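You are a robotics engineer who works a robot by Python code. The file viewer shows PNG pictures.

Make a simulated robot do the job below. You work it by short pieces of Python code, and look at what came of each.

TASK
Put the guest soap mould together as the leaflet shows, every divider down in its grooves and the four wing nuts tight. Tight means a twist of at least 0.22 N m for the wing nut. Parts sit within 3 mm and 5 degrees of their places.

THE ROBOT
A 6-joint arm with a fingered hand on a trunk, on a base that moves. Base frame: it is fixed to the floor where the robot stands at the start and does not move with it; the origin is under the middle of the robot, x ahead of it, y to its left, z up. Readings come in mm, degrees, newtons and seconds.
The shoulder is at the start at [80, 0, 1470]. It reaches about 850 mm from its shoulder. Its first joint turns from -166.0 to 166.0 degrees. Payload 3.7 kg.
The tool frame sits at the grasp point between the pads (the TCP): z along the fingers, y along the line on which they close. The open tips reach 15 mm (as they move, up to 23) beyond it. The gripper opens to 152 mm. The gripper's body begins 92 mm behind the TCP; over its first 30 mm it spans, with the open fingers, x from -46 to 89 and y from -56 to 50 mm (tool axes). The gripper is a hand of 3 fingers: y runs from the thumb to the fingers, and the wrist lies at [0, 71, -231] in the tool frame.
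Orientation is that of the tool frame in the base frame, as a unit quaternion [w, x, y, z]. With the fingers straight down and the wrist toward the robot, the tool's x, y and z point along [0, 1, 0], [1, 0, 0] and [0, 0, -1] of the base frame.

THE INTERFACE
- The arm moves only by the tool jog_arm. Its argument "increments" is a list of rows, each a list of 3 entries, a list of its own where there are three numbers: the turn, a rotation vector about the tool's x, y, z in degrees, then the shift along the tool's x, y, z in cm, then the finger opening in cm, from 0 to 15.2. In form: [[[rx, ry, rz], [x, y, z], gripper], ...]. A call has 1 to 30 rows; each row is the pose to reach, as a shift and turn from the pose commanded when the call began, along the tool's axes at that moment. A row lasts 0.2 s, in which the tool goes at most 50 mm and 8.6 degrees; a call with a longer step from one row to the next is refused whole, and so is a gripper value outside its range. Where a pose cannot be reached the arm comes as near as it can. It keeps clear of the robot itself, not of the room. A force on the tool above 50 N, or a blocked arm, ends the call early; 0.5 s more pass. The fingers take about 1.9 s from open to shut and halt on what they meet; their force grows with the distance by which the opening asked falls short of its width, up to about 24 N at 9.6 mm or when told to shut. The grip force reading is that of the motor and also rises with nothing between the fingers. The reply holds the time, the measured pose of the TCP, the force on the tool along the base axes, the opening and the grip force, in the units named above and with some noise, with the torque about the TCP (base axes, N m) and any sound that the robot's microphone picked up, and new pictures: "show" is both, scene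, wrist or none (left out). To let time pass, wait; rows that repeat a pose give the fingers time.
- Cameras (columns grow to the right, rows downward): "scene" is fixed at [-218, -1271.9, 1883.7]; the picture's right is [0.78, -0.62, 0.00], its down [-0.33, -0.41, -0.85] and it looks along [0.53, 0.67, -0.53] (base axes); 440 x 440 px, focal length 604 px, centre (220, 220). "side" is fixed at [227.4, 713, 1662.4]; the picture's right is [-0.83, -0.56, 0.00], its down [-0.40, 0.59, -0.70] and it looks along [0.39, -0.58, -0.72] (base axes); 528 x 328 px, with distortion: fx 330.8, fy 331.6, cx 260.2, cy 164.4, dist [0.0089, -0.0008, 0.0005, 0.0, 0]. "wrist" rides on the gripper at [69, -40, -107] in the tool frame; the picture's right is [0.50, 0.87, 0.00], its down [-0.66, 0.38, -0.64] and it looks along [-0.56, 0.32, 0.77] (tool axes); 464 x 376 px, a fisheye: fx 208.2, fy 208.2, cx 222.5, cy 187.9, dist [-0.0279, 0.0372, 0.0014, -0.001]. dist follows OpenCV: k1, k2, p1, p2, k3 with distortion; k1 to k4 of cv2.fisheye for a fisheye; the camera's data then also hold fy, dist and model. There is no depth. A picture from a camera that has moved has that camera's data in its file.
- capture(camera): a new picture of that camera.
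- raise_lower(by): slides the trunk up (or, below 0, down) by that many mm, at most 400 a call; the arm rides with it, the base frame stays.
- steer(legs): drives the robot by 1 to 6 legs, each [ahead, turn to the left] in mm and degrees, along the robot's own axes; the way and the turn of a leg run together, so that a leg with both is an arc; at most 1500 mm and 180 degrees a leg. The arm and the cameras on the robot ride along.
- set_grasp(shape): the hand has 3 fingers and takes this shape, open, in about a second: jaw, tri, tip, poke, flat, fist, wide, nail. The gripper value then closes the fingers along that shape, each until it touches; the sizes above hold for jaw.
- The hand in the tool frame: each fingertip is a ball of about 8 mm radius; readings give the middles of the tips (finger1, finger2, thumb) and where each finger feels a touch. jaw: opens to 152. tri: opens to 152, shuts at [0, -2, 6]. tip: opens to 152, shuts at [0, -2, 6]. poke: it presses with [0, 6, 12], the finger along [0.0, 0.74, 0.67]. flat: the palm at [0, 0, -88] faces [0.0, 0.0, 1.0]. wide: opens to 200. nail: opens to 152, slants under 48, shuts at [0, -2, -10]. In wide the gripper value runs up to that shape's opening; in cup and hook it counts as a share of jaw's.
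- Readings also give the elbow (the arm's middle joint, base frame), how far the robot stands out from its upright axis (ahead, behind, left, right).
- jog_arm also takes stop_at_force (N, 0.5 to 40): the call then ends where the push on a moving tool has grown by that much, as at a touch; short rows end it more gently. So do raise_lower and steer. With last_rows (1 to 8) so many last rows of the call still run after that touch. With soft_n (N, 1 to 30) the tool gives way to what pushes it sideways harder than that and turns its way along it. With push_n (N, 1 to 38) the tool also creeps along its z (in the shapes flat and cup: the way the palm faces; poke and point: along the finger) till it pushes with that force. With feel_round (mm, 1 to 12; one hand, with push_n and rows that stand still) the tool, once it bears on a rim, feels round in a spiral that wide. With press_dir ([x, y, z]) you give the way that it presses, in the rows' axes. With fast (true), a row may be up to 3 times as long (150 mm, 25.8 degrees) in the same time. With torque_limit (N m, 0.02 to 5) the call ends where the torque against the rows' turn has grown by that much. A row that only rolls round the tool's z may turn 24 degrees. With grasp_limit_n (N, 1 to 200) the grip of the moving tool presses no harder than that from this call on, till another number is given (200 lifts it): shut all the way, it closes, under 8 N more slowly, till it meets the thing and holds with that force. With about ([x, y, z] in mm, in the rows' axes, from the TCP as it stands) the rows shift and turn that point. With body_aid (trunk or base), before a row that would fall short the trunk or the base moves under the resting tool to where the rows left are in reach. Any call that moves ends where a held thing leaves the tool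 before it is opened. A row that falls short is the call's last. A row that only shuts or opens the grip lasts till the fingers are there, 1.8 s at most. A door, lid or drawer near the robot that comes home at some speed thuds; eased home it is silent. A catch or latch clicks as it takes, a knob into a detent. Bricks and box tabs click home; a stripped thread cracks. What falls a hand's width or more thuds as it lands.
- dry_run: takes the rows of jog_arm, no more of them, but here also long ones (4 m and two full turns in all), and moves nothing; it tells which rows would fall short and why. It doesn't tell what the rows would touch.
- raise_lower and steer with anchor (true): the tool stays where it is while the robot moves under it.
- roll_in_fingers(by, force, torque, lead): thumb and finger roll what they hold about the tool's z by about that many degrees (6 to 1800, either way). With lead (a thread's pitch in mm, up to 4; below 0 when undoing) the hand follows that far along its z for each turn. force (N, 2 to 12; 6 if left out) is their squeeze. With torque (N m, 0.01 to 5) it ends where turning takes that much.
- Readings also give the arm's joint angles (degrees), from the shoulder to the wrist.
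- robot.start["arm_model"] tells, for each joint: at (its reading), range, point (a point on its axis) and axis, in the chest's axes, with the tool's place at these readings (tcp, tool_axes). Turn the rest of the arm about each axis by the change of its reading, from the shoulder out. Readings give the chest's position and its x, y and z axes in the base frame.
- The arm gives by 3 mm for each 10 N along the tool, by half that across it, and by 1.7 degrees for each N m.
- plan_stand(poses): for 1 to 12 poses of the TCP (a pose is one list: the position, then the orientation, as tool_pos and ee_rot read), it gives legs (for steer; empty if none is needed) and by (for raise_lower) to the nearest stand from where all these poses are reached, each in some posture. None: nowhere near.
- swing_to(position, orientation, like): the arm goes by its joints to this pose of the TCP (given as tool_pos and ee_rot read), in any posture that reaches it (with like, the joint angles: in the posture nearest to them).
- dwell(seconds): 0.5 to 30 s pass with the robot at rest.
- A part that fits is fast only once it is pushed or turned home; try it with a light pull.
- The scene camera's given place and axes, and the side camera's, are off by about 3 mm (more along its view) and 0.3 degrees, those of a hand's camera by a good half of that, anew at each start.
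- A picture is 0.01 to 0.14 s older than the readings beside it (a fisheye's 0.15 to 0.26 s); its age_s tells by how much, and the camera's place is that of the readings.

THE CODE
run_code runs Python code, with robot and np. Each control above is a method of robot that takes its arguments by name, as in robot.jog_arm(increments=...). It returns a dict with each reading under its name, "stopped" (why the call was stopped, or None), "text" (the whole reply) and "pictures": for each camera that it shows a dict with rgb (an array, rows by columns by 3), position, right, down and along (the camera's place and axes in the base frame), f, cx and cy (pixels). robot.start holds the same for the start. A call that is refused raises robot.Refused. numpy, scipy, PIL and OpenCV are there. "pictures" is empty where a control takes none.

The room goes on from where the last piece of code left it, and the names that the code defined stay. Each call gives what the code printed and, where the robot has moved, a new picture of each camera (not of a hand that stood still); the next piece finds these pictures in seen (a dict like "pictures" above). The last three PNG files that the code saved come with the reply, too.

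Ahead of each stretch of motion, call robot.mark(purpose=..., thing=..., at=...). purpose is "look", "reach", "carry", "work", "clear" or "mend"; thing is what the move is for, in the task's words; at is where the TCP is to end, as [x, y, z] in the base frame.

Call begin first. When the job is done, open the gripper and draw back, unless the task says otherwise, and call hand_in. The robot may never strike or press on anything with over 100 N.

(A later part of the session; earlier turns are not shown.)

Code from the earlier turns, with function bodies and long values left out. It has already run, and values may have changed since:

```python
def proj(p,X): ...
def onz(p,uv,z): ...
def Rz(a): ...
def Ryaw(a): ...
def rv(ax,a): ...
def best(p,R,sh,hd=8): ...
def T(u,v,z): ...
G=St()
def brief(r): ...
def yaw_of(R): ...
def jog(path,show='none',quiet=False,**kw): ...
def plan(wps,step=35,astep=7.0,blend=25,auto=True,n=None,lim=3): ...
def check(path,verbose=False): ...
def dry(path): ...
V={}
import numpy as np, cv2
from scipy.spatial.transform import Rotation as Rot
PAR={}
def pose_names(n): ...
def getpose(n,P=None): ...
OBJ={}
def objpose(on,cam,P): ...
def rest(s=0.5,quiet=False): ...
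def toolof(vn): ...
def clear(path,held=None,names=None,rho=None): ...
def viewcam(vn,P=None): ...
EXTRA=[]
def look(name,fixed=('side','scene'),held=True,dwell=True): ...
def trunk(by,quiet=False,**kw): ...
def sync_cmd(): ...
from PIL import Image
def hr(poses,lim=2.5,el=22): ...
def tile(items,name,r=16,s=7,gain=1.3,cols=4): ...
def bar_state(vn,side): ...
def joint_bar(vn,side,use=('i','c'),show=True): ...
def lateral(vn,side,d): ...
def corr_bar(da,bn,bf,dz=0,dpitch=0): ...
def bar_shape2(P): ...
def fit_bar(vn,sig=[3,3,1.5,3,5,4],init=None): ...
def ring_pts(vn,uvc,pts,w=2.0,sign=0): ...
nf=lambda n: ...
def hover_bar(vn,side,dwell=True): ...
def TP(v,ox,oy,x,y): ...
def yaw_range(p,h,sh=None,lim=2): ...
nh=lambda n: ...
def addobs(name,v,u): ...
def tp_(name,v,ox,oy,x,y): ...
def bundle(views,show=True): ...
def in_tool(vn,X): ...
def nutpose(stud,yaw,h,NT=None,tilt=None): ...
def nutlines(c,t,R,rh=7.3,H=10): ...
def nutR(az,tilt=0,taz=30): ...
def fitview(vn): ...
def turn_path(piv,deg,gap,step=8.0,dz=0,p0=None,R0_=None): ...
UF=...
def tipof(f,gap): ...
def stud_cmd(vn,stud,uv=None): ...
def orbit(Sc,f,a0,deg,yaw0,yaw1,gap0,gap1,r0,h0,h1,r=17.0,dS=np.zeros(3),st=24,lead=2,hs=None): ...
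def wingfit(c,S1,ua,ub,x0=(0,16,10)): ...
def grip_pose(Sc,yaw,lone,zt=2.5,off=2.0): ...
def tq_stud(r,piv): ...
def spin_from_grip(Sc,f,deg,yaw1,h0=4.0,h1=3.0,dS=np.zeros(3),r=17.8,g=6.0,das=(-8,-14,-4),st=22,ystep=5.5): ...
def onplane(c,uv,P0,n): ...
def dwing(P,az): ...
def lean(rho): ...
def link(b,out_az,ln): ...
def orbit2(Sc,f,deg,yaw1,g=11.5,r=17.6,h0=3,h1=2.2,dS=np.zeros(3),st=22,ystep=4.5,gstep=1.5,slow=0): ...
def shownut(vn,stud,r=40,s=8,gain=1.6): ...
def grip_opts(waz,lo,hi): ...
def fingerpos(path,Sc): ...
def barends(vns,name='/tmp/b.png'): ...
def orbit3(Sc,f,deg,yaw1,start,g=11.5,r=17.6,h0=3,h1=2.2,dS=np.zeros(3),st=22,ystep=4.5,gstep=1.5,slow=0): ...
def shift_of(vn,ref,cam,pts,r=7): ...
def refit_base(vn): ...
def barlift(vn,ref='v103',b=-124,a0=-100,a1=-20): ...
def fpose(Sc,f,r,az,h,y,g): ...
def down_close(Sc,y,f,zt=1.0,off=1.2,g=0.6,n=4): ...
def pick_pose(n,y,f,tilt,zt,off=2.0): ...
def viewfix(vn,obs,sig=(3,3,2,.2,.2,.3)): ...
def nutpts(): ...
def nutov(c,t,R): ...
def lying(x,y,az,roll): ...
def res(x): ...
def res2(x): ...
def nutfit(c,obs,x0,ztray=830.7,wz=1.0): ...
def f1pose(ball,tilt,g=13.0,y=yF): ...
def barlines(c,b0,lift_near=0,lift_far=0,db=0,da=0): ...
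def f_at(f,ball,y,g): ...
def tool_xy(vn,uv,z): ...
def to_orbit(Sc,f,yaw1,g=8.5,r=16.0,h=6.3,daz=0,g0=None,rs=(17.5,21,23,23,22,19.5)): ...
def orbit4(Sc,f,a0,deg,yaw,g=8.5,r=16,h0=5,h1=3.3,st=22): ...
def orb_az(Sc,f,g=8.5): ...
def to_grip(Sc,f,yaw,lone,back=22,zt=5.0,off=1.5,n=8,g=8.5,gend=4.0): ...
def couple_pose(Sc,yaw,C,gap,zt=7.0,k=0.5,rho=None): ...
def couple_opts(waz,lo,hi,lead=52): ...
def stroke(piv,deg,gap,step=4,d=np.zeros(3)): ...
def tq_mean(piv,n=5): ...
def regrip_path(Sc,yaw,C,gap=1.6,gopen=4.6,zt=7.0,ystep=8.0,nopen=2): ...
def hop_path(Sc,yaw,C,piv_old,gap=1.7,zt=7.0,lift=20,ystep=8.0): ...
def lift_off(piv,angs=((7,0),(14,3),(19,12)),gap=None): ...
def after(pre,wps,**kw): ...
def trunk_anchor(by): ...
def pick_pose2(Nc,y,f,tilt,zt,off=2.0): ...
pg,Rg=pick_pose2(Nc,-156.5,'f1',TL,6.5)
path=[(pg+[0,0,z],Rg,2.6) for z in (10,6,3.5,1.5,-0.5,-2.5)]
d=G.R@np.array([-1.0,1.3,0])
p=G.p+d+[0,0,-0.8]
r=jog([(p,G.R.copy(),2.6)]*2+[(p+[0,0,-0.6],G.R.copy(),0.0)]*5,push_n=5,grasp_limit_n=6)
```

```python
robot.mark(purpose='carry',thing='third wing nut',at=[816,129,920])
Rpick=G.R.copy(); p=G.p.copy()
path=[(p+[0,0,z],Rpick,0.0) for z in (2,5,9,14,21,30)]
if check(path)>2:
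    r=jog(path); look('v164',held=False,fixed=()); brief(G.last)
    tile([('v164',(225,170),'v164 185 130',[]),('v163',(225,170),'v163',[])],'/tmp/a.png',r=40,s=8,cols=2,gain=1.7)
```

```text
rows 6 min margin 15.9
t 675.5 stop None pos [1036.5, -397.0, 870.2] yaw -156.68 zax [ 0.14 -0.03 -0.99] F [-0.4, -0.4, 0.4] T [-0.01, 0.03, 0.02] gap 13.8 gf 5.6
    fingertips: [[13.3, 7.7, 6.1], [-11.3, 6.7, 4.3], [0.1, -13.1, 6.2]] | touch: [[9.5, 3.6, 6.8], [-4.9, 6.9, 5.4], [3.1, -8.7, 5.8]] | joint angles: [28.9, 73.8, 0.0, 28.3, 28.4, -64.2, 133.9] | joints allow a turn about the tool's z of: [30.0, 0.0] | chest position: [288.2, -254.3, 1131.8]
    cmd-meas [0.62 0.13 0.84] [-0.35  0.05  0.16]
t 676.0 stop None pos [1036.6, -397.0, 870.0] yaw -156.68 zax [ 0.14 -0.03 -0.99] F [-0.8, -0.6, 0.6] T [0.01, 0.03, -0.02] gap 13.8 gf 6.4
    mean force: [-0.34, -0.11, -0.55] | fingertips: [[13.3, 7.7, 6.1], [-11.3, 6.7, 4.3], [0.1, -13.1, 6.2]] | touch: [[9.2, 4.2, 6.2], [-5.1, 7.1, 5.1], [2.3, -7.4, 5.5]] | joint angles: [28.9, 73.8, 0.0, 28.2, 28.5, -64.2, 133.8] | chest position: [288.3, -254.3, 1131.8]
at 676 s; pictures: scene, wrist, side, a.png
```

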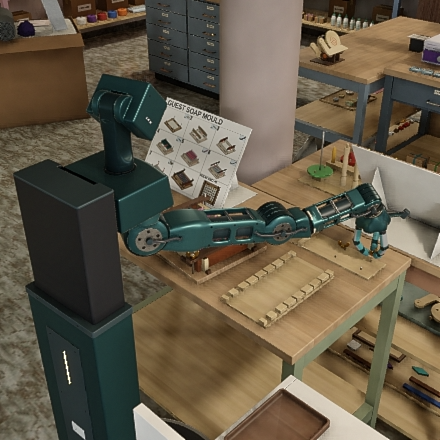

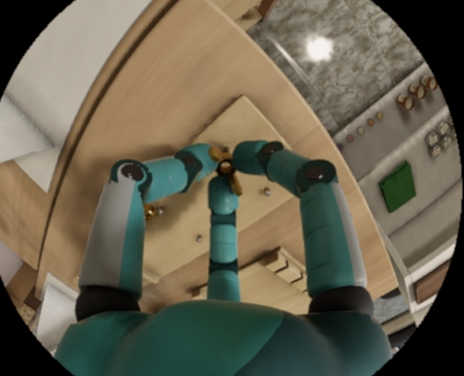

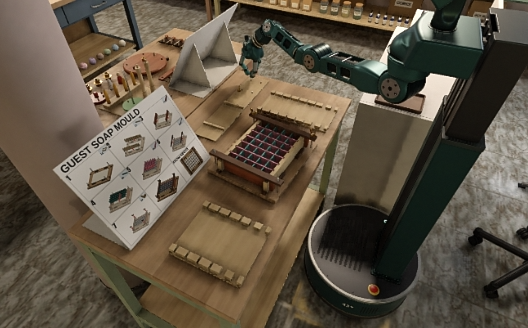

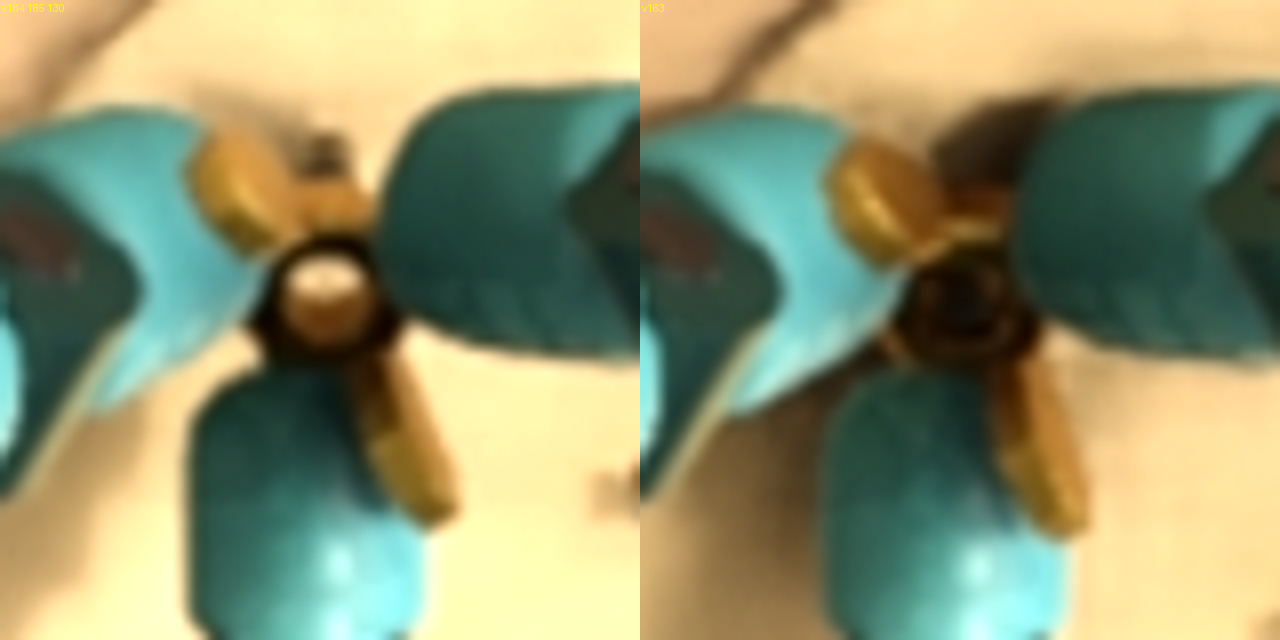

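```python
ax=np.array([-0.105,0.08,1.0]); ax/=np.linalg.norm(ax)
print(G.R.T@np.array([0,0,-1.]))
top=tool_xy('v164',(225.9,167.3),7.3); NT=top+9.7*ax; print(top,NT)
TIL3=Rot.align_vectors([[0,0,1.]],[ax])[0].as_matrix(); print(TIL3@ax)
print(objpose('SFL',None,PAR)[0],objpose('SNL',None,PAR)[0])
for h in (1130,1200,1250,1300,1350,1400,1450,1475):
    s=np.r_[G.sh[:2],h]; out=[]
    for stud in ('SFL','SNL'):
        ok=[]
        for y in range(10,-170,-2):
            rs=[best(*nutpose(stud,y,hh,NT,TIL3),s,G.hd) for hh in (-10,13)]
            if all(q is not None and m>2.5 and q[2]>20 for m,q in rs): ok.append(y)
        out.append((ok[0],ok[-1],len(ok)) if ok else None)
    print(h,out)
```

```text
[-0.09  0.11  0.99]
[2.28 1.54 7.3 ] [ 1.27  2.31 16.92]
[ 0. -0.  1.]
[816.12 129.13 908.14] [569.48 117.62 908.14]
1130 [(-64, -168, 38), None]
1200 [(-50, -168, 48), None]
1250 [(-36, -168, 56), (-72, -160, 28)]
1300 [(-38, -168, 56), (-52, -168, 46)]
1350 [(-48, -168, 52), (-40, -168, 54)]
1400 [(-60, -168, 47), (-28, -168, 62)]
1450 [(-80, -168, 38), (-16, -168, 69)]
1475 [(-94, -154, 25), (-10, -168, 72)]
at 676 s; pictures: none, as the robot has not moved
```

```python
r=trunk(135); print(G.p,G.sh)
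def tiltvec(R):
    return Rot.from_matrix(R@Ryaw(yaw_of(R)).T).as_rotvec(degrees=True)
ph,Rh=nutpose('SFL',-40,13,NT,TIL3); print(ph,yaw_of(Rh),tiltvec(Rh))
path=plan([(np.array([905,-150,1000.]),-112,0.0,tiltvec(Rh)*0.5+tiltvec(G.R)*0.5),(ph+[4,-14,22],yaw_of(Rh)-3,0.0,tiltvec(Rh)),(ph,yaw_of(Rh),0.0,tiltvec(Rh))],step=36,auto=False,blend=60)
clear(path); dry(path); check(path,True)
```

```text
t 678.3 stop None pos [1037.3, -397.4, 1004.8] yaw -156.77 zax [ 0.14 -0.03 -0.99] F [1.0, 0.1, -0.3] T [0.0, -0.01, 0.0] gap 13.2 gf 5.9
    fingertips: [[13.3, 7.7, 6.1], [-10.8, 6.6, 5.1], [0.1, -13.1, 6.2]] | touch: [[7.7, 4.5, 8.1], [-5.4, 7.8, 6.8], [2.3, -8.1, 7.1]] | joint angles: [28.9, 73.9, 0.0, 28.4, 28.4, -64.4, 134.0] | chest position: [289.7, -253.9, 1263.6]
[1037.12 -396.87 1006.04] [ 366.67 -238.21 1263.6 ]
[813.42 127.42 937.96] -39.99999999999999 [ 7.51 -0.35 -0.  ]
167:table/h 166:table/h 165:table/h 165:table/h 164:table/h 160:stud/h 134:stud/h 110:stud/h 92:stud/h 83:stud/h 80:stud/h 81:stud/h 89:stud/h 92:wF/h 85:wF/h 78:wF/h 57:stud/h 38:stud/h 23:stud/h 12:stud/h
every row is in reach
fingertips at the last pose, as now bent (base frame): [[828.0, 133.0, 932.0], [811.0, 116.0, 930.0], [803.0, 136.0, 932.0]]
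[1029. -381. 1006.] -154 tilt 8 0.0 [ 28.  70.  38.  28. -70. 135.]
[1012. -351. 1005.] -148 tilt 7 0.0 [ 26.  65.  50.  29. -79. 135.]
[ 996. -320. 1004.] -143 tilt 7 0.0 [ 24.  61.  59.  31. -85. 135.]
[ 979. -289. 1003.] -137 tilt 6 0.0 [ 22.  58.  66.  32. -90. 135.]
[ 963. -258. 1003.] -131 tilt 6 0.0 [ 20.  55.  71.  34. -95. 135.]
[ 946. -227. 1002.] -126 tilt 6 0.0 [ 17.  53.  76.  36. -99. 134.]
[ 930. -197. 1001.] -120 tilt 5 0.0 [  15.   52.   80.   38. -102.  134.]
[ 915. -165.  999.] -114 tilt 5 0.0 [  12.   50.   82.   40. -105.  133.]
[ 901. -135.  997.] -107 tilt 5 0.0 [   9.   50.   83.   42. -107.  131.]
[ 891. -107.  993.] -101 tilt 5 0.0 [   6.   49.   83.   44. -108.  128.]
[882. -80. 989.] -94 tilt 5 0.0 [   3.   50.   81.   46. -109.  125.]
[873. -55. 985.] -87 tilt 5 0.0 [   1.   50.   79.   47. -110.  122.]
[865. -29. 982.] -80 tilt 6 0.0 [  -2.   51.   77.   48. -111.  118.]
[856.  -3. 978.] -73 tilt 6 0.0 [  -5.   51.   74.   49. -112.  114.]
[847.  23. 974.] -67 tilt 6 0.0 [  -7.   53.   70.   50. -113.  109.]
[839.  49. 970.] -60 tilt 6 0.0 [ -10.   54.   66.   50. -113.  104.]
[830.  75. 965.] -53 tilt 7 0.0 [ -13.   56.   60.   50. -113.   98.]
[821. 102. 959.] -46 tilt 7 0.0 [ -16.   59.   54.   49. -113.   92.]
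[815. 121. 948.] -41 tilt 8 0.0 [ -18.   61.   47.   48. -111.   85.]
[813. 127. 938.] -40 tilt 8 0.0 [ -19.   61.   43.   47. -110.   83.]
rows 20 min margin 1.6
at 678 s; pictures: scene, wrist, side
```

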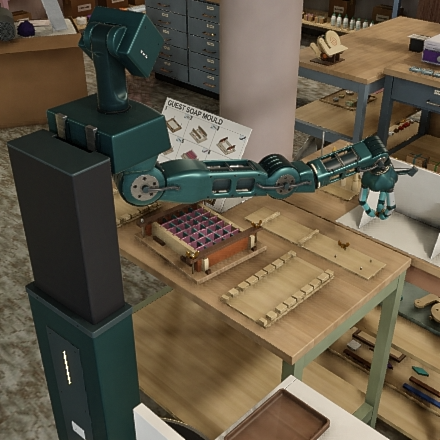

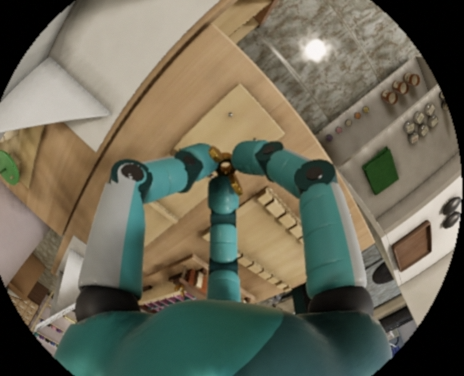

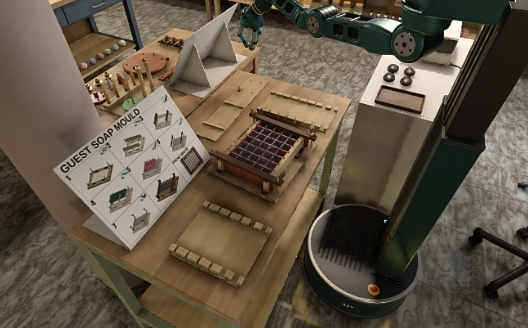

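```python
ph,Rh=nutpose('SFL',-41,13,NT,TIL3)
path=plan([(np.array([908,-140,995.]),-118,0.0,tiltvec(Rh)*0.5+tiltvec(G.R)*0.5),(ph+[4,-12,20],-47,0.0,tiltvec(Rh)),(ph,-41,0.0,tiltvec(Rh))],step=36,auto=False,blend=60)
if check(path)>2:
    r=jog(path); look('v165',held=False); brief(G.last); shownut('v165','SFL')
```

```text
rows 21 min margin 4.0
t 682.0 stop stopped in row 16: the held thing left the tool; the commanded pose is now the measured one pos [857.6, 1.5, 972.6] yaw -78.27 zax [ 0.04  0.1  -0.99] F [-0.1, 0.3, -0.3] T [0.03, -0.01, -0.01] gap 2.2 gf 0.0
    fingertips: [[8.6, 5.4, 6.2], [-7.5, 5.7, 6.1], [0.2, -9.1, 6.1]] | joint angles: [-5.4, 49.9, 0.0, 75.8, 47.9, -108.9, 117.1] | joints allow a turn about the tool's z of: [60.0, -10.0] | chest position: [288.9, -254.8, 1263.9] | heard: thud | stopped in row 16: the held thing left the tool; the commanded pose is now the measured one
    cmd-meas [0. 0. 0.] [0. 0. 0.]
t 682.5 stop None pos [857.8, 3.4, 972.2] yaw -78.27 zax [ 0.04  0.1  -0.99] F [0.1, -0.6, 0.0] T [0.0, 0.02, 0.02] gap 0.0 gf 5.9
    mean force: [-0.36, 0.21, -0.19] | fingertips: [[6.1, 4.3, 6.7], [-5.7, 3.8, 7.2], [0.3, -8.5, 5.9]] | joint angles: [-5.4, 49.9, 0.0, 75.9, 47.8, -108.9, 117.2] | chest position: [289.3, -254.6, 1265.4]
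scores [2387, 2050, 2049, 2048, 2047, 2044]
n 619 median |r| 0.26 
stud in tool [ -17.89 -122.2    72.46] [100.5   93.18]
at 683 s; pictures: scene, wrist, side, a.png
```

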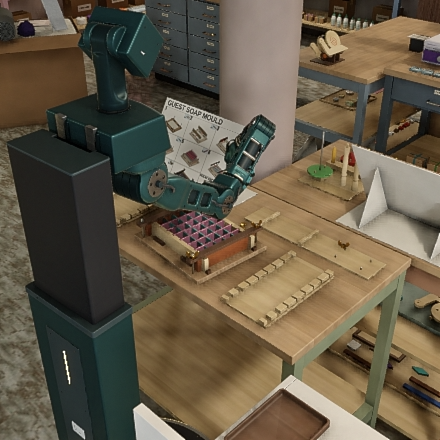

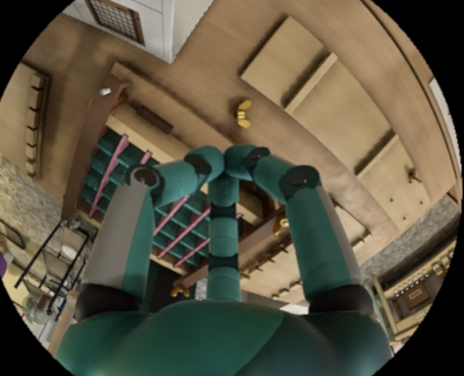

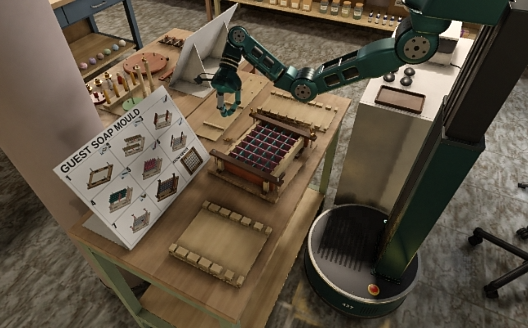

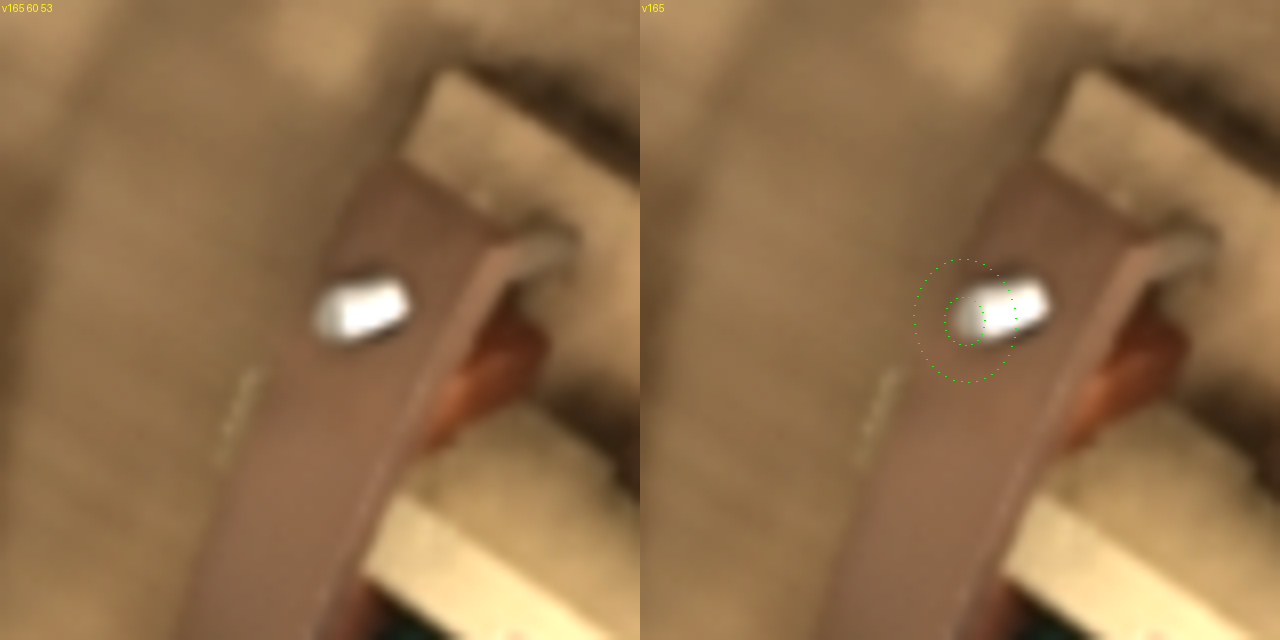

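```python
tile([('v165',(243,113),'v165 219 89',[])],'/tmp/a.png',r=24,s=20,cols=1,gain=1.3)
c=viewcam('v165'); print(onz(c,(243,114),830))
print(EXTRA)
```

```text
[[872.37  -4.37 830.  ]]
[]
at 683 s; pictures: a.png
```

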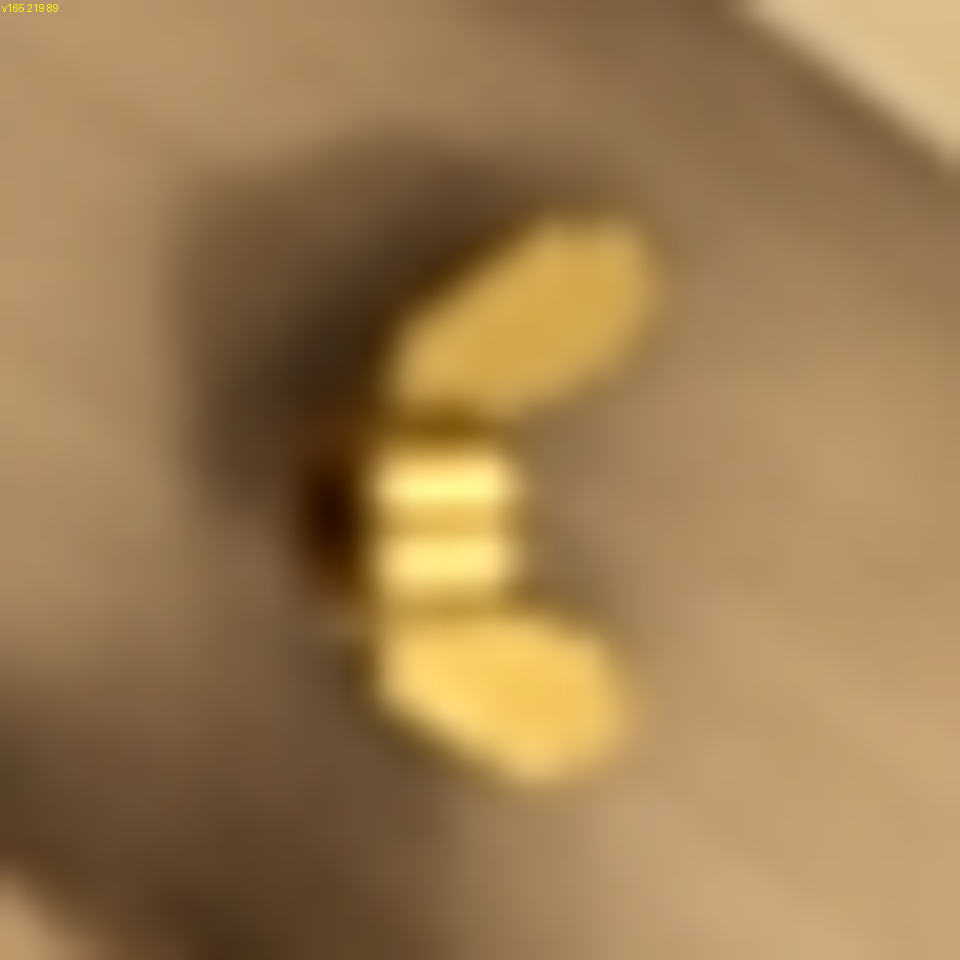

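```python
c=viewcam('v165')
def px(X,Y,x0=219,y0=89,s=20): return np.array([x0+X/s,y0+Y/s])
def W(r_,z,s,y=0): return (s*r_,y,z+10)
best_fit=None
for s in (1,-1):
    obs=[((0,0,0),px(335,520))]+[(W(17,9.5,s),px(625,238)),(W(13.8,11.4,s),px(658,295)),(W(17.4,5,s),px(548,228)),(W(11,-5.3,s),px(405,335)),
         (W(17.4,5,-s),px(520,776)),(W(13.8,11.4,-s),px(628,720)),(W(11,-5.3,-s),px(380,690)),(W(17,9.5,-s),px(595,766))]
    t0,R0n=lying(872,-4,-45,0); 
    t,R=nutfit(c,obs,np.r_[872,-4,831,Rot.from_matrix(R0n).as_rotvec()],ztray=823)
    print(s,t.round(1),R.round(2).tolist(),'az',np.degrees(np.arctan2(R[1,2],R[0,2])),'pitch',np.degrees(np.arcsin(R[2,2])))
    if s==1: tn,Rn=t,R
    else: tn2,Rn2=t,R
tile([('v165',(243,113),'a',nutov(c,tn,Rn)),('v165',(243,113),'b',nutov(c,tn2,Rn2))],'/tmp/a.png',r=24,s=14,cols=2)
tb,Rb=getpose('base')
print([(np.round(lo,0).tolist(),np.round(hi,0).tolist()) for lo,hi in OBJ['base']['shape'](PAR)[1]])
print('nut in base frame',Rb.T@(tn-tb))
Image.fromarray(V['v165']['rgb'][20:200,100:360]).resize((1300,900),Image.BICUBIC).save('/tmp/b.png')
```

```text
[-0.4 -0.2  0.  -0.1 -0.3 -0.6  0.6  0.4 -0.   0.5  0.3  0.2 -0.1 -0.   0.1 -0.4 -0.1  0.3 -0. ]
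1 [865.    1.6 829.7] [[0.68, -0.02, 0.73], [0.55, 0.67, -0.5], [-0.48, 0.74, 0.47]] az -34.25809218833435 pitch 28.157738224770068
[-0.4 -0.3 -0.1  0.3 -0.5 -0.   0.6  0.4 -0.1  0.1  0.5 -0.  -0.3 -0.1  0.4 -0.3 -0.1  0.   0.1]
-1 [866.1   2.8 834.9] [[-0.75, -0.33, 0.57], [-0.65, 0.25, -0.71], [0.09, -0.91, -0.41]] az -51.32609194686774 pitch -24.077347057837358
[([-138.0, -160.0, -12.0], [138.0, 160.0, 0.0]), ([-82.0, -116.0, 0.0], [82.0, 116.0, 3.0])]
nut in base frame [166.54  -5.99 -10.96]
at 683 s; pictures: a.png, b.png
```

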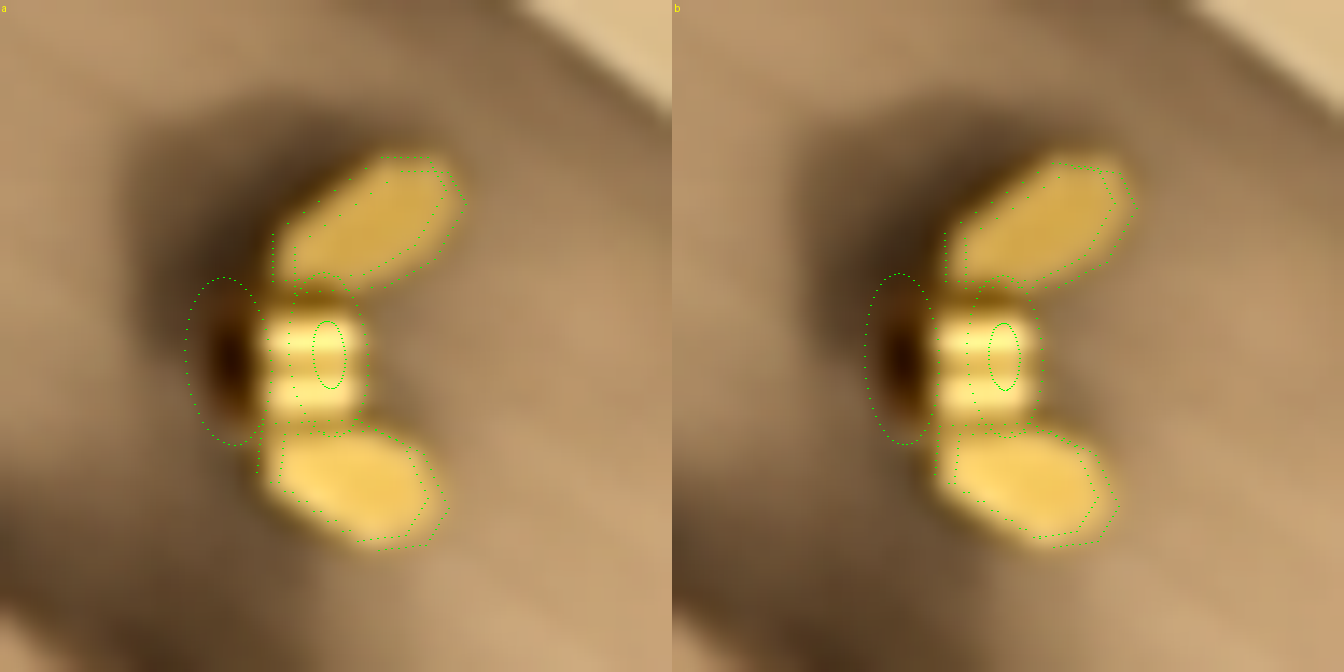

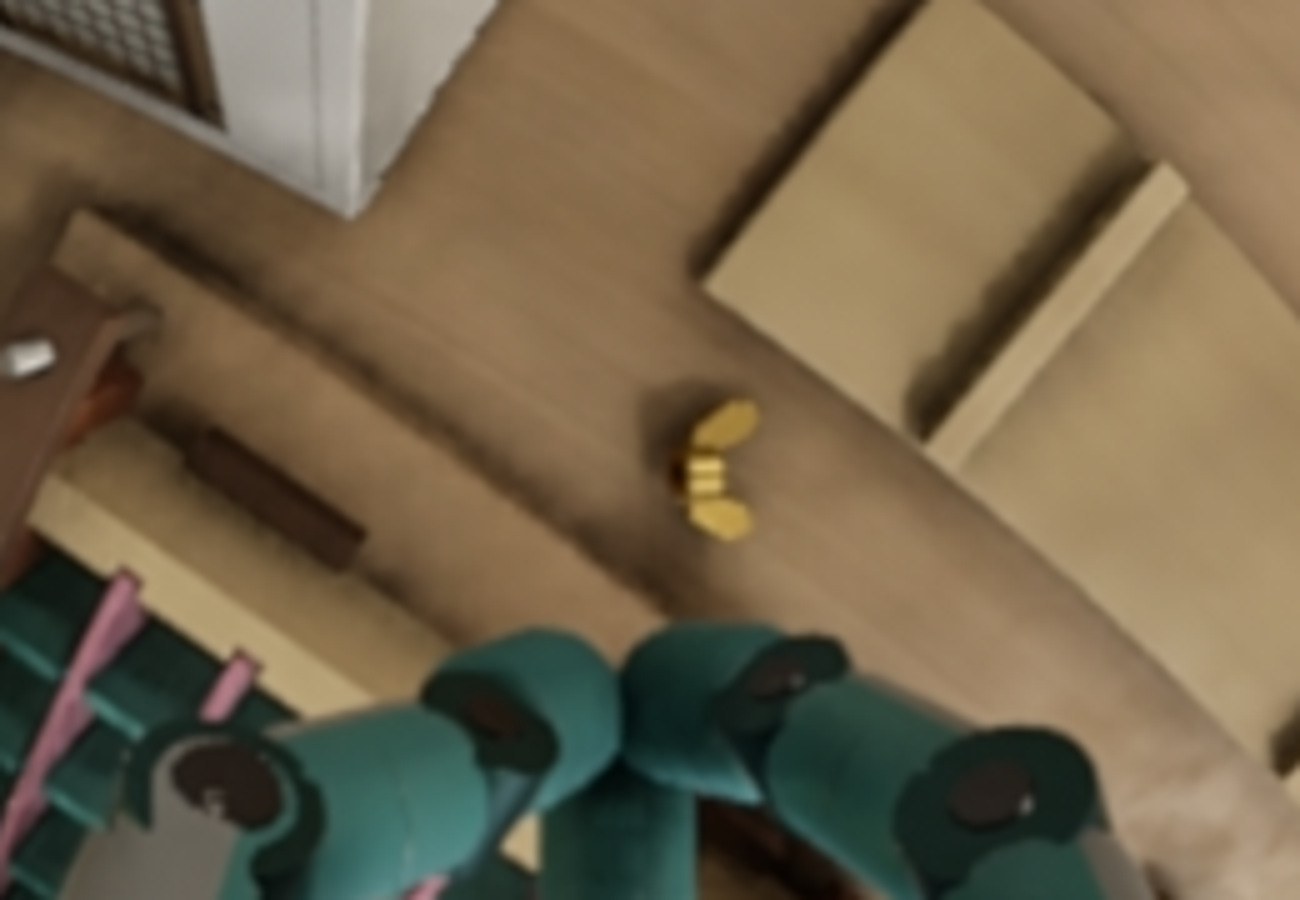

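```python
c=viewcam('v165'); P=lambda X,Y:(100+X/5,20+Y/5)
for nm,(X,Y),z in (('tray corner',(705,288),830.7),('tray edge',(925,440),830.7),('tray edge2',(1280,770),830.7),('tray left',(930,5),830.7),('rib a',(925,442),839),('rib a2',(953,470),839),('rib b',(1165,165),839),('leaflet corner',(352,215),823),('leaflet side',(497,0),823),('plate corner',(82,212),840.6),('plate edge',(660,608),840.6)):
    print(nm,onz(c,P(X,Y),z)[0].round(1))
print([ (g,round(lean(8+5*g),1)) for g in (8,10,11,12,13,14,15)])
tn,Rn=tn2,Rn2; an=Rn[:,2]*[1,1,0]; an/=np.linalg.norm(an); edge=tn+7.3*(np.array([0,0,1.])-Rn[:,2]*Rn[2,2])/np.sqrt(1-Rn[2,2]**2); print('edge',edge,an)
def fpose2(f,ball,y,g,tilt):
    d=Ryaw(y)@UF[f]; R=rv(np.cross([0,0,1.],d),tilt)@Ryaw(y); return ball-R@tipof(f,g),R
for y in (-115,-125,-135):
  for g in (13,15):
    ps=[fpose2('f2',edge+an*s+[0,0,z],y,g,5) for s,z in ((4.5,20),(4.5,3),(-27,3),(-27,-9))]
    print(y,g,hr(ps),ps[1][0].round(0),[(ps[1][0]+ps[1][1]@tipof(k,g)).round(0).tolist() for k in UF])
```

```text
tray corner [904.   29.1 830.7]
tray edge [915.6 -35.4 830.7]
tray edge2 [ 939.4 -194.7  830.7]
tray left [992.1  41.3 830.7]
rib a [915.1 -33.  839. ]
rib a2 [915.5 -43.1 839. ]
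rib b [1007.9  -21.5  839. ]
leaflet corner [862.1 106.4 823. ]
leaflet side [925.4 113.9 823. ]
plate corner [826.7 161.5 840.6]
plate edge [838.8 -17.3 840.6]
[(8, np.float64(24.0)), (10, np.float64(16.8)), (11, np.float64(12.8)), (12, np.float64(8.3)), (13, np.float64(3.5)), (14, np.float64(-2.1)), (15, np.float64(-8.9))]
edge [867.92   0.43 841.54] [ 0.62 -0.78 -0.  ]
-115 13 (909, 1319) [943.   3. 857.] [[985.0, -57.0, 854.0], [871.0, -3.0, 845.0], [974.0, 69.0, 854.0]]
-115 15 (909, 1299) [953.   4. 858.] [[1001.0, -64.0, 855.0], [871.0, -3.0, 845.0], [988.0, 79.0, 855.0]]
-125 13 (909, 1349) [943.  -9. 857.] [[974.0, -76.0, 854.0], [871.0, -3.0, 845.0], [985.0, 50.0, 854.0]]
-125 15 (909, 1329) [953. -10. 858.] [[988.0, -85.0, 855.0], [871.0, -3.0, 845.0], [1001.0, 58.0, 855.0]]
-135 13 (909, 1369) [940. -22. 857.] [[960.0, -92.0, 854.0], [871.0, -3.0, 845.0], [992.0, 30.0, 854.0]]
-135 15 (909, 1349) [950. -24. 858.] [[972.0, -105.0, 855.0], [871.0, -3.0, 845.0], [1009.0, 34.0, 855.0]]
at 683 s; pictures: none, as the robot has not moved
```

```python
robot.mark(purpose='mend',thing='third wing nut (fallen)',at=[948,-10,858])
print(sync_cmd())
EXTRA[:]=[('tray',T(904,29,823),Rz(8.3),np.array([0,-480,0.]),np.array([92,0,7.7])),('rib',T(904,29,823),Rz(8.3),np.array([0,-74,0.]),np.array([92,-62,17.])),
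          ('stand',T(862,106,823),Rz(8.3),np.array([0,0,0.]),np.array([250,6,40.])),('stand2',T(862,106,823),Rz(8.3),np.array([25,0,0.]),np.array([250,6,260.]))]
yE,gE=-125,14.0
ph,Rh=fpose2('f2',edge+an*4.5+[0,0,21],yE,gE,5)
path=plan([(ph+[-4,0,45],yE+4,gE-1.5,tiltvec(Rh)),(ph,yE,gE,tiltvec(Rh))],step=30,auto=False,blend=30)
clear(path); dry(path); print([(p.round(0).tolist(),round(g,1)) for p,R,g in path])
if check(path)>2:
    r=jog(path); look('v166',held=False); fitview('v166'); c=viewcam('v166'); uv=proj(c,tn)[0]; print(uv)
    tile([('v166',uv,'v166 %d %d'%(int(uv[0])-28,int(uv[1])-28),[]),('v166',uv,'',nutov(c,tn,Rn))],'/tmp/a.png',r=28,s=14,cols=2)
```

```text
(array([-0.94,  1.62, -0.21]), array([-0.3 ,  0.07, -0.23]))
84:leaflet/h 78:leaflet/h 74:leaflet/h 66:leaflet/h 55:leaflet/h 47:leaflet/h 45:leaflet/h 46:leaflet/h 50:leaflet/h 38:base/h 31:table/h
every row is in reach
fingertips at the last pose, as now bent (base frame): [[951.0, -16.0, 869.0], [941.0, -10.0, 868.0], [953.0, -3.0, 870.0]]
[([862.0, 2.0, 969.0], 0.8), ([872.0, 1.0, 963.0], 2.3), ([883.0, -1.0, 957.0], 3.8), ([894.0, -2.0, 950.0], 5.3), ([904.0, -4.0, 944.0], 6.8), ([915.0, -6.0, 938.0], 8.3), ([925.0, -7.0, 931.0], 9.9), ([935.0, -9.0, 922.0], 11.4), ([944.0, -10.0, 906.0], 12.9), ([947.0, -10.0, 885.0], 13.7), ([948.0, -10.0, 875.0], 14.0)]
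rows 11 min margin 8.0
t 685.2 stop None pos [947.7, -9.9, 876.3] yaw -124.84 zax [ 0.09 -0.01 -1.  ] F [-0.6, 0.0, -0.2] T [-0.03, -0.01, -0.02] gap 98.3 gf 0.0
    fingertips: [[49.7, 28.0, 6.5], [-48.7, 28.5, 7.4], [0.0, -57.6, 7.7]] | joint angles: [-6.9, 50.6, 0.0, 53.3, 22.8, -67.7, 139.8] | joints allow a turn about the tool's z of: [20.0, -30.0] | chest position: [289.4, -254.1, 1265.4]
    cmd-meas [-0.08  0.09 -0.98] [ 0.14 -0.11 -0.16]
scores [442, 442, 442, 441, 441, 441]
n 121 median |r| 0.25 
[218.9  222.01]
at 686 s; pictures: scene, wrist, side, a.png
```

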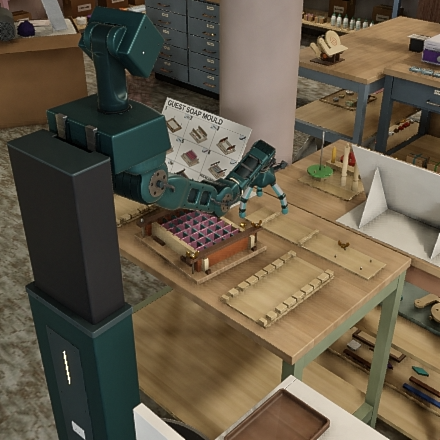

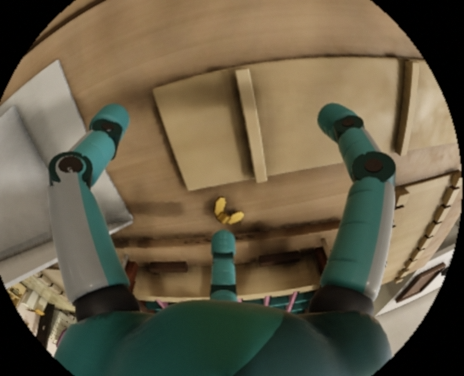

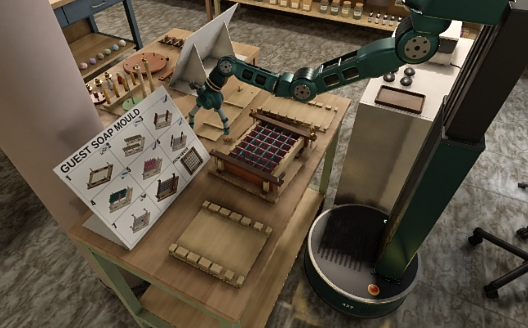

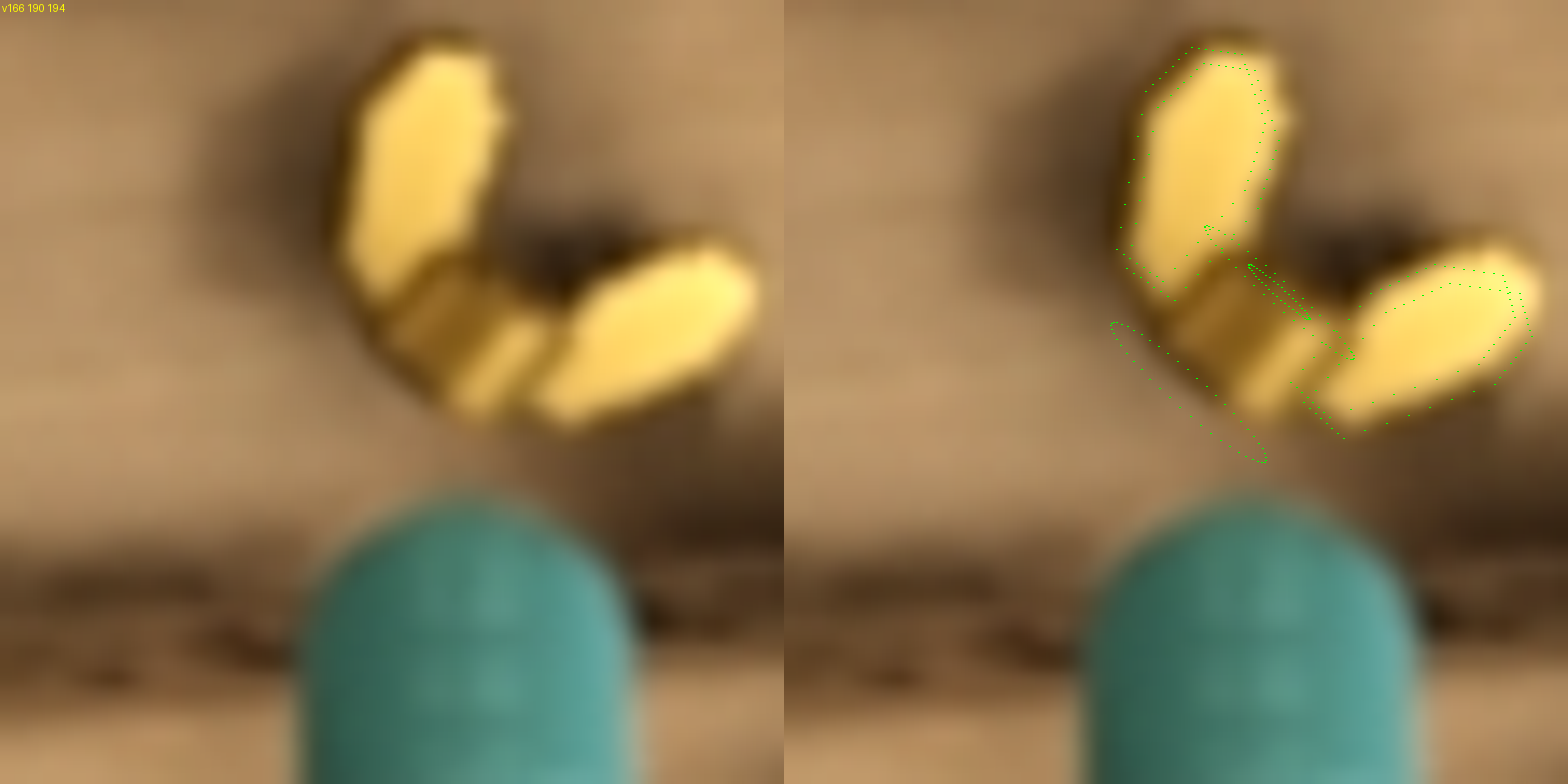

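```python
brief(G.last)
sy=np.sign(Rn[2,1])*2
pp=lambda X,Y:px(X,Y,190,194,14)
s=-1
obs=[(W(17.4,5,s,sy),pp(365,110)),(W(17,9.5,s,sy),pp(425,48)),(W(13.8,11.4,s,sy),pp(490,55)),(W(11,-5.3,s,sy),pp(345,258)),
     (W(17.4,5,-s,sy),pp(715,365)),(W(17,9.5,-s,sy),pp(757,305)),(W(13.8,11.4,-s,sy),pp(730,250)),(W(11,-5.3,-s,sy),pp(570,428))]
t2,R2=nutfit(c,obs,np.r_[tn,Rot.from_matrix(Rn).as_rotvec()],ztray=823)
print(t2.round(1),R2.round(2).tolist(),'az',np.degrees(np.arctan2(R2[1,2],R2[0,2])),'pitch',np.degrees(np.arcsin(R2[2,2])))
print([PAR[k] for k in pose_names('Vv166')],[PAR[k] for k in pose_names('Vv165')])
cp,cR=V['v166']['cmd']; print('cmd space',cp+cR@in_tool('v166',t2))
tile([('v166',uv,'',nutov(c,t2,R2))],'/tmp/a.png',r=28,s=14,cols=1)
```

```text
t 685.8 stop None pos [947.5, -10.0, 876.4] yaw -124.69 zax [ 0.09 -0.01 -1.  ] F [-0.2, 0.4, 0.3] T [-0.02, 0.0, 0.0] gap 134.7 gf 0.1
    mean force: [0.1, -0.03, -0.14] | fingertips: [[67.1, 39.3, 6.3], [-66.8, 39.5, 6.0], [-0.1, -79.1, 5.8]] | joint angles: [-6.9, 50.5, 0.0, 53.4, 22.8, -67.8, 139.8] | chest position: [289.3, -254.2, 1265.4]
[ 0.8 -0.8 -0.3  0.2 -1.4  0.1  0.5  0.3  0.1 -0.5 -0.5  0.2  0.5  1.1  0.  -0.5  0.1]
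[867.3   1.9 835.3] [[-0.75, -0.33, 0.57], [-0.66, 0.34, -0.67], [0.03, -0.88, -0.47]] az -49.76407839704367 pitch -28.0764316576189
[np.float64(-1.7953184963175635), np.float64(3.210913752920793), np.float64(0.16019863041279586), np.float64(0.11547020386632828), np.float64(-0.045096062550300665), np.float64(0.17726556360033965)] [np.float64(-1.320159821705006), np.float64(5.032940199490775), np.float64(-1.1975891789136641), np.float64(-0.15323142645794233), np.float64(-0.03134532442027779), np.float64(0.408597982118864)]
cmd space [867.97   0.16 834.48]
at 686 s; pictures: a.png
```

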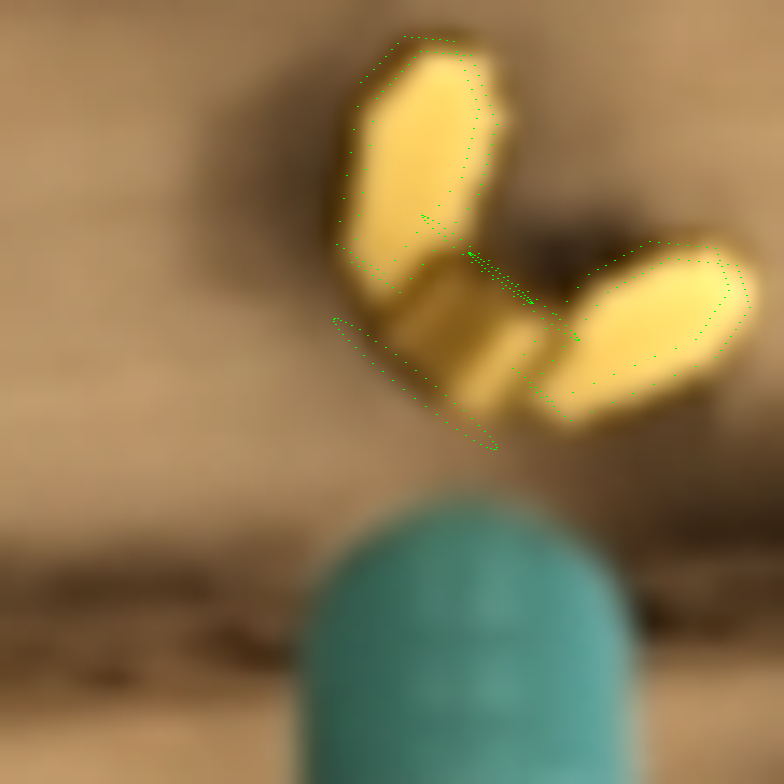

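```python
an=np.array([np.cos(np.radians(-50)),np.sin(np.radians(-50)),0]); b0=np.array([872.9,-5.7,847.7])
F2=lambda b:(*fpose2('f2',np.array(b,float),yE,gE,5),gE)
path=[F2(b0+[0,0,z]) for z in (10,5,2,0)]+[F2(b0-an*s+[0,0,z]) for s,z in((1.2,-1.5),(2.5,-3))]
if check(path)>2:
    r=jog(path,stop_at_force=2.5)
    if r['stopped']: print(sync_cmd())
    print('ball',G.p+G.R@tipof('f2',gE))
    look('v167',held=False,fixed=()); brief(G.last)
    tile([('v167',(225,228),'v167',[])],'/tmp/a.png',r=28,s=14,cols=1)
```

```text
rows 6 min margin 33.0
t 687.4 stop None pos [948.2, -10.7, 857.8] yaw -124.69 zax [ 0.09 -0.01 -1.  ] F [-0.7, 0.5, 0.3] T [-0.03, 0.08, -0.02] gap 139.1 gf 0.1
    fingertips: [[67.1, 39.3, 6.3], [-68.3, 39.4, 6.6], [-0.1, -79.1, 5.8]] | touch: [-, [-72.9, 40.5, 13.1], -] | joint angles: [-6.8, 50.4, 0.0, 49.6, 23.5, -64.3, 138.1] | joints allow a turn about the tool's z of: [20.0, -30.0] | chest position: [289.0, -254.2, 1265.5]
    cmd-meas [-0.02  0.19 -0.32] [ 0.15 -0.12 -0.3 ]
ball [871.29  -3.78 844.7 ]
t 687.9 stop None pos [948.1, -11.0, 857.6] yaw -124.69 zax [ 0.08 -0.01 -1.  ] F [-0.5, -0.1, 1.4] T [0.03, 0.11, -0.02] gap 140.4 gf 0.1
    mean force: [0.27, -0.1, 0.91] | fingertips: [[67.1, 39.3, 6.3], [-69.4, 40.3, 6.9], [-0.1, -79.1, 5.8]] | touch: [-, [-74.5, 41.6, 12.0], -] | joint angles: [-6.8, 50.5, 0.0, 49.5, 23.6, -64.3, 138.1] | chest position: [289.1, -254.2, 1265.4]
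at 688 s; pictures: scene, wrist, side, a.png
```

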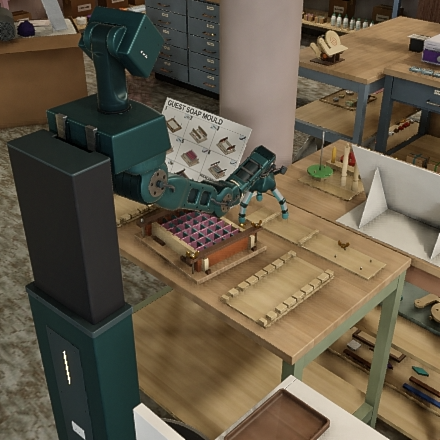

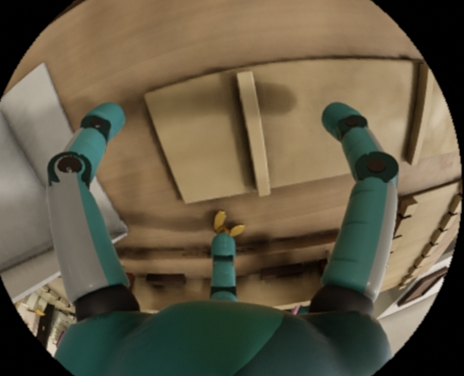

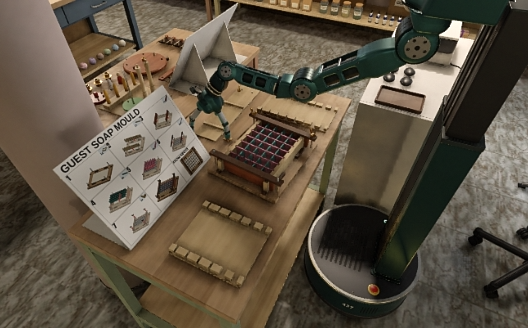

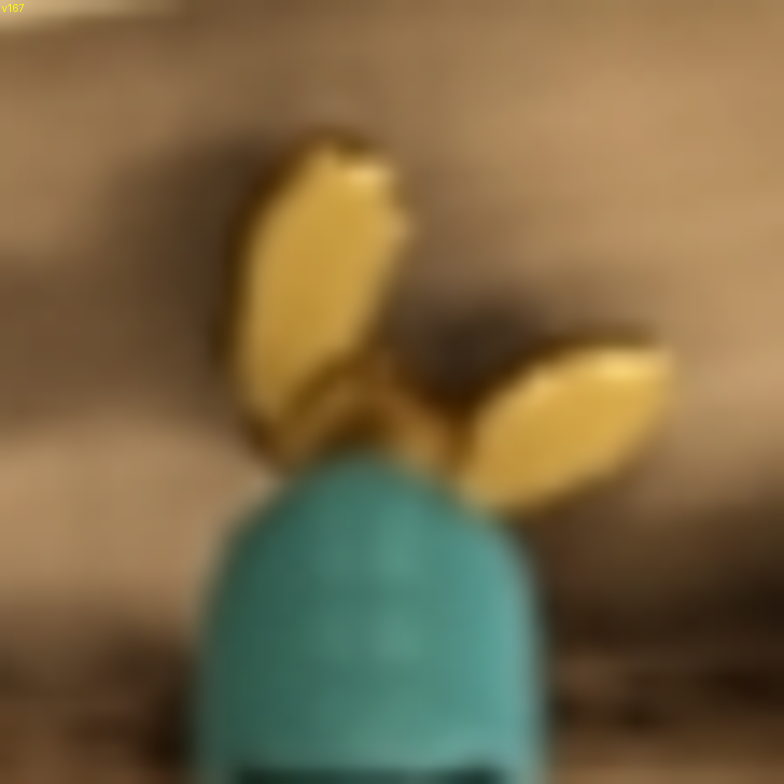

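```python
for k,k0 in zip(pose_names('Vv167'),pose_names('Vv166')): PAR[k]=PAR[k0]
c=viewcam('v167'); pp=lambda X,Y:px(X,Y,197,200,14)
obs=[(W(17.4,5,s,sy),pp(255,235)),(W(17,9.5,s,sy),pp(325,150)),(W(13.8,11.4,s,sy),pp(392,165)),(W(11,-5.3,s,sy),pp(238,385)),
     (W(17.4,5,-s,sy),pp(625,455)),(W(17,9.5,-s,sy),pp(672,385)),(W(13.8,11.4,-s,sy),pp(645,348)),(W(11,-5.3,-s,sy),pp(505,510)),((0,0,10),pp(385,420))]
t3,R3=nutfit(c,obs,np.r_[t2,Rot.from_matrix(R2).as_rotvec()],ztray=823)
print(t3.round(1),R3.round(2).tolist(),'az',np.degrees(np.arctan2(R3[1,2],R3[0,2])),'pitch',np.degrees(np.arcsin(R3[2,2])))
pt,Rt_=toolof('v167'); ballw=pt+Rt_@np.array(G.last['fingertips'][1]); print('ball in nut',R3.T@(ballw-t3),'touch',R3.T@(pt+Rt_@np.array([-74,41.2,12.5])-t3),ballw)
tile([('v167',(225,228),'',nutov(c,t3,R3))],'/tmp/a.png',r=28,s=14,cols=1)
```

```text
[ 1.1 -1.1 -0.6  1.2 -1.7  0.1  0.8  0.2  0.3 -0.8 -0.6  0.4  0.3  0.2 -1.8  0.9  1.3 -2.6  0.1]
[866.4   1.3 836. ] [[-0.75, -0.27, 0.6], [-0.65, 0.4, -0.64], [-0.07, -0.88, -0.47]] az -46.819499630794716 pitch -28.279530244842363
ball in nut [ 0.2  -9.03 -0.94] touch [ 2.29 -2.07 -1.6 ] [868.09  -1.85 844.32]
at 688 s; pictures: a.png
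```

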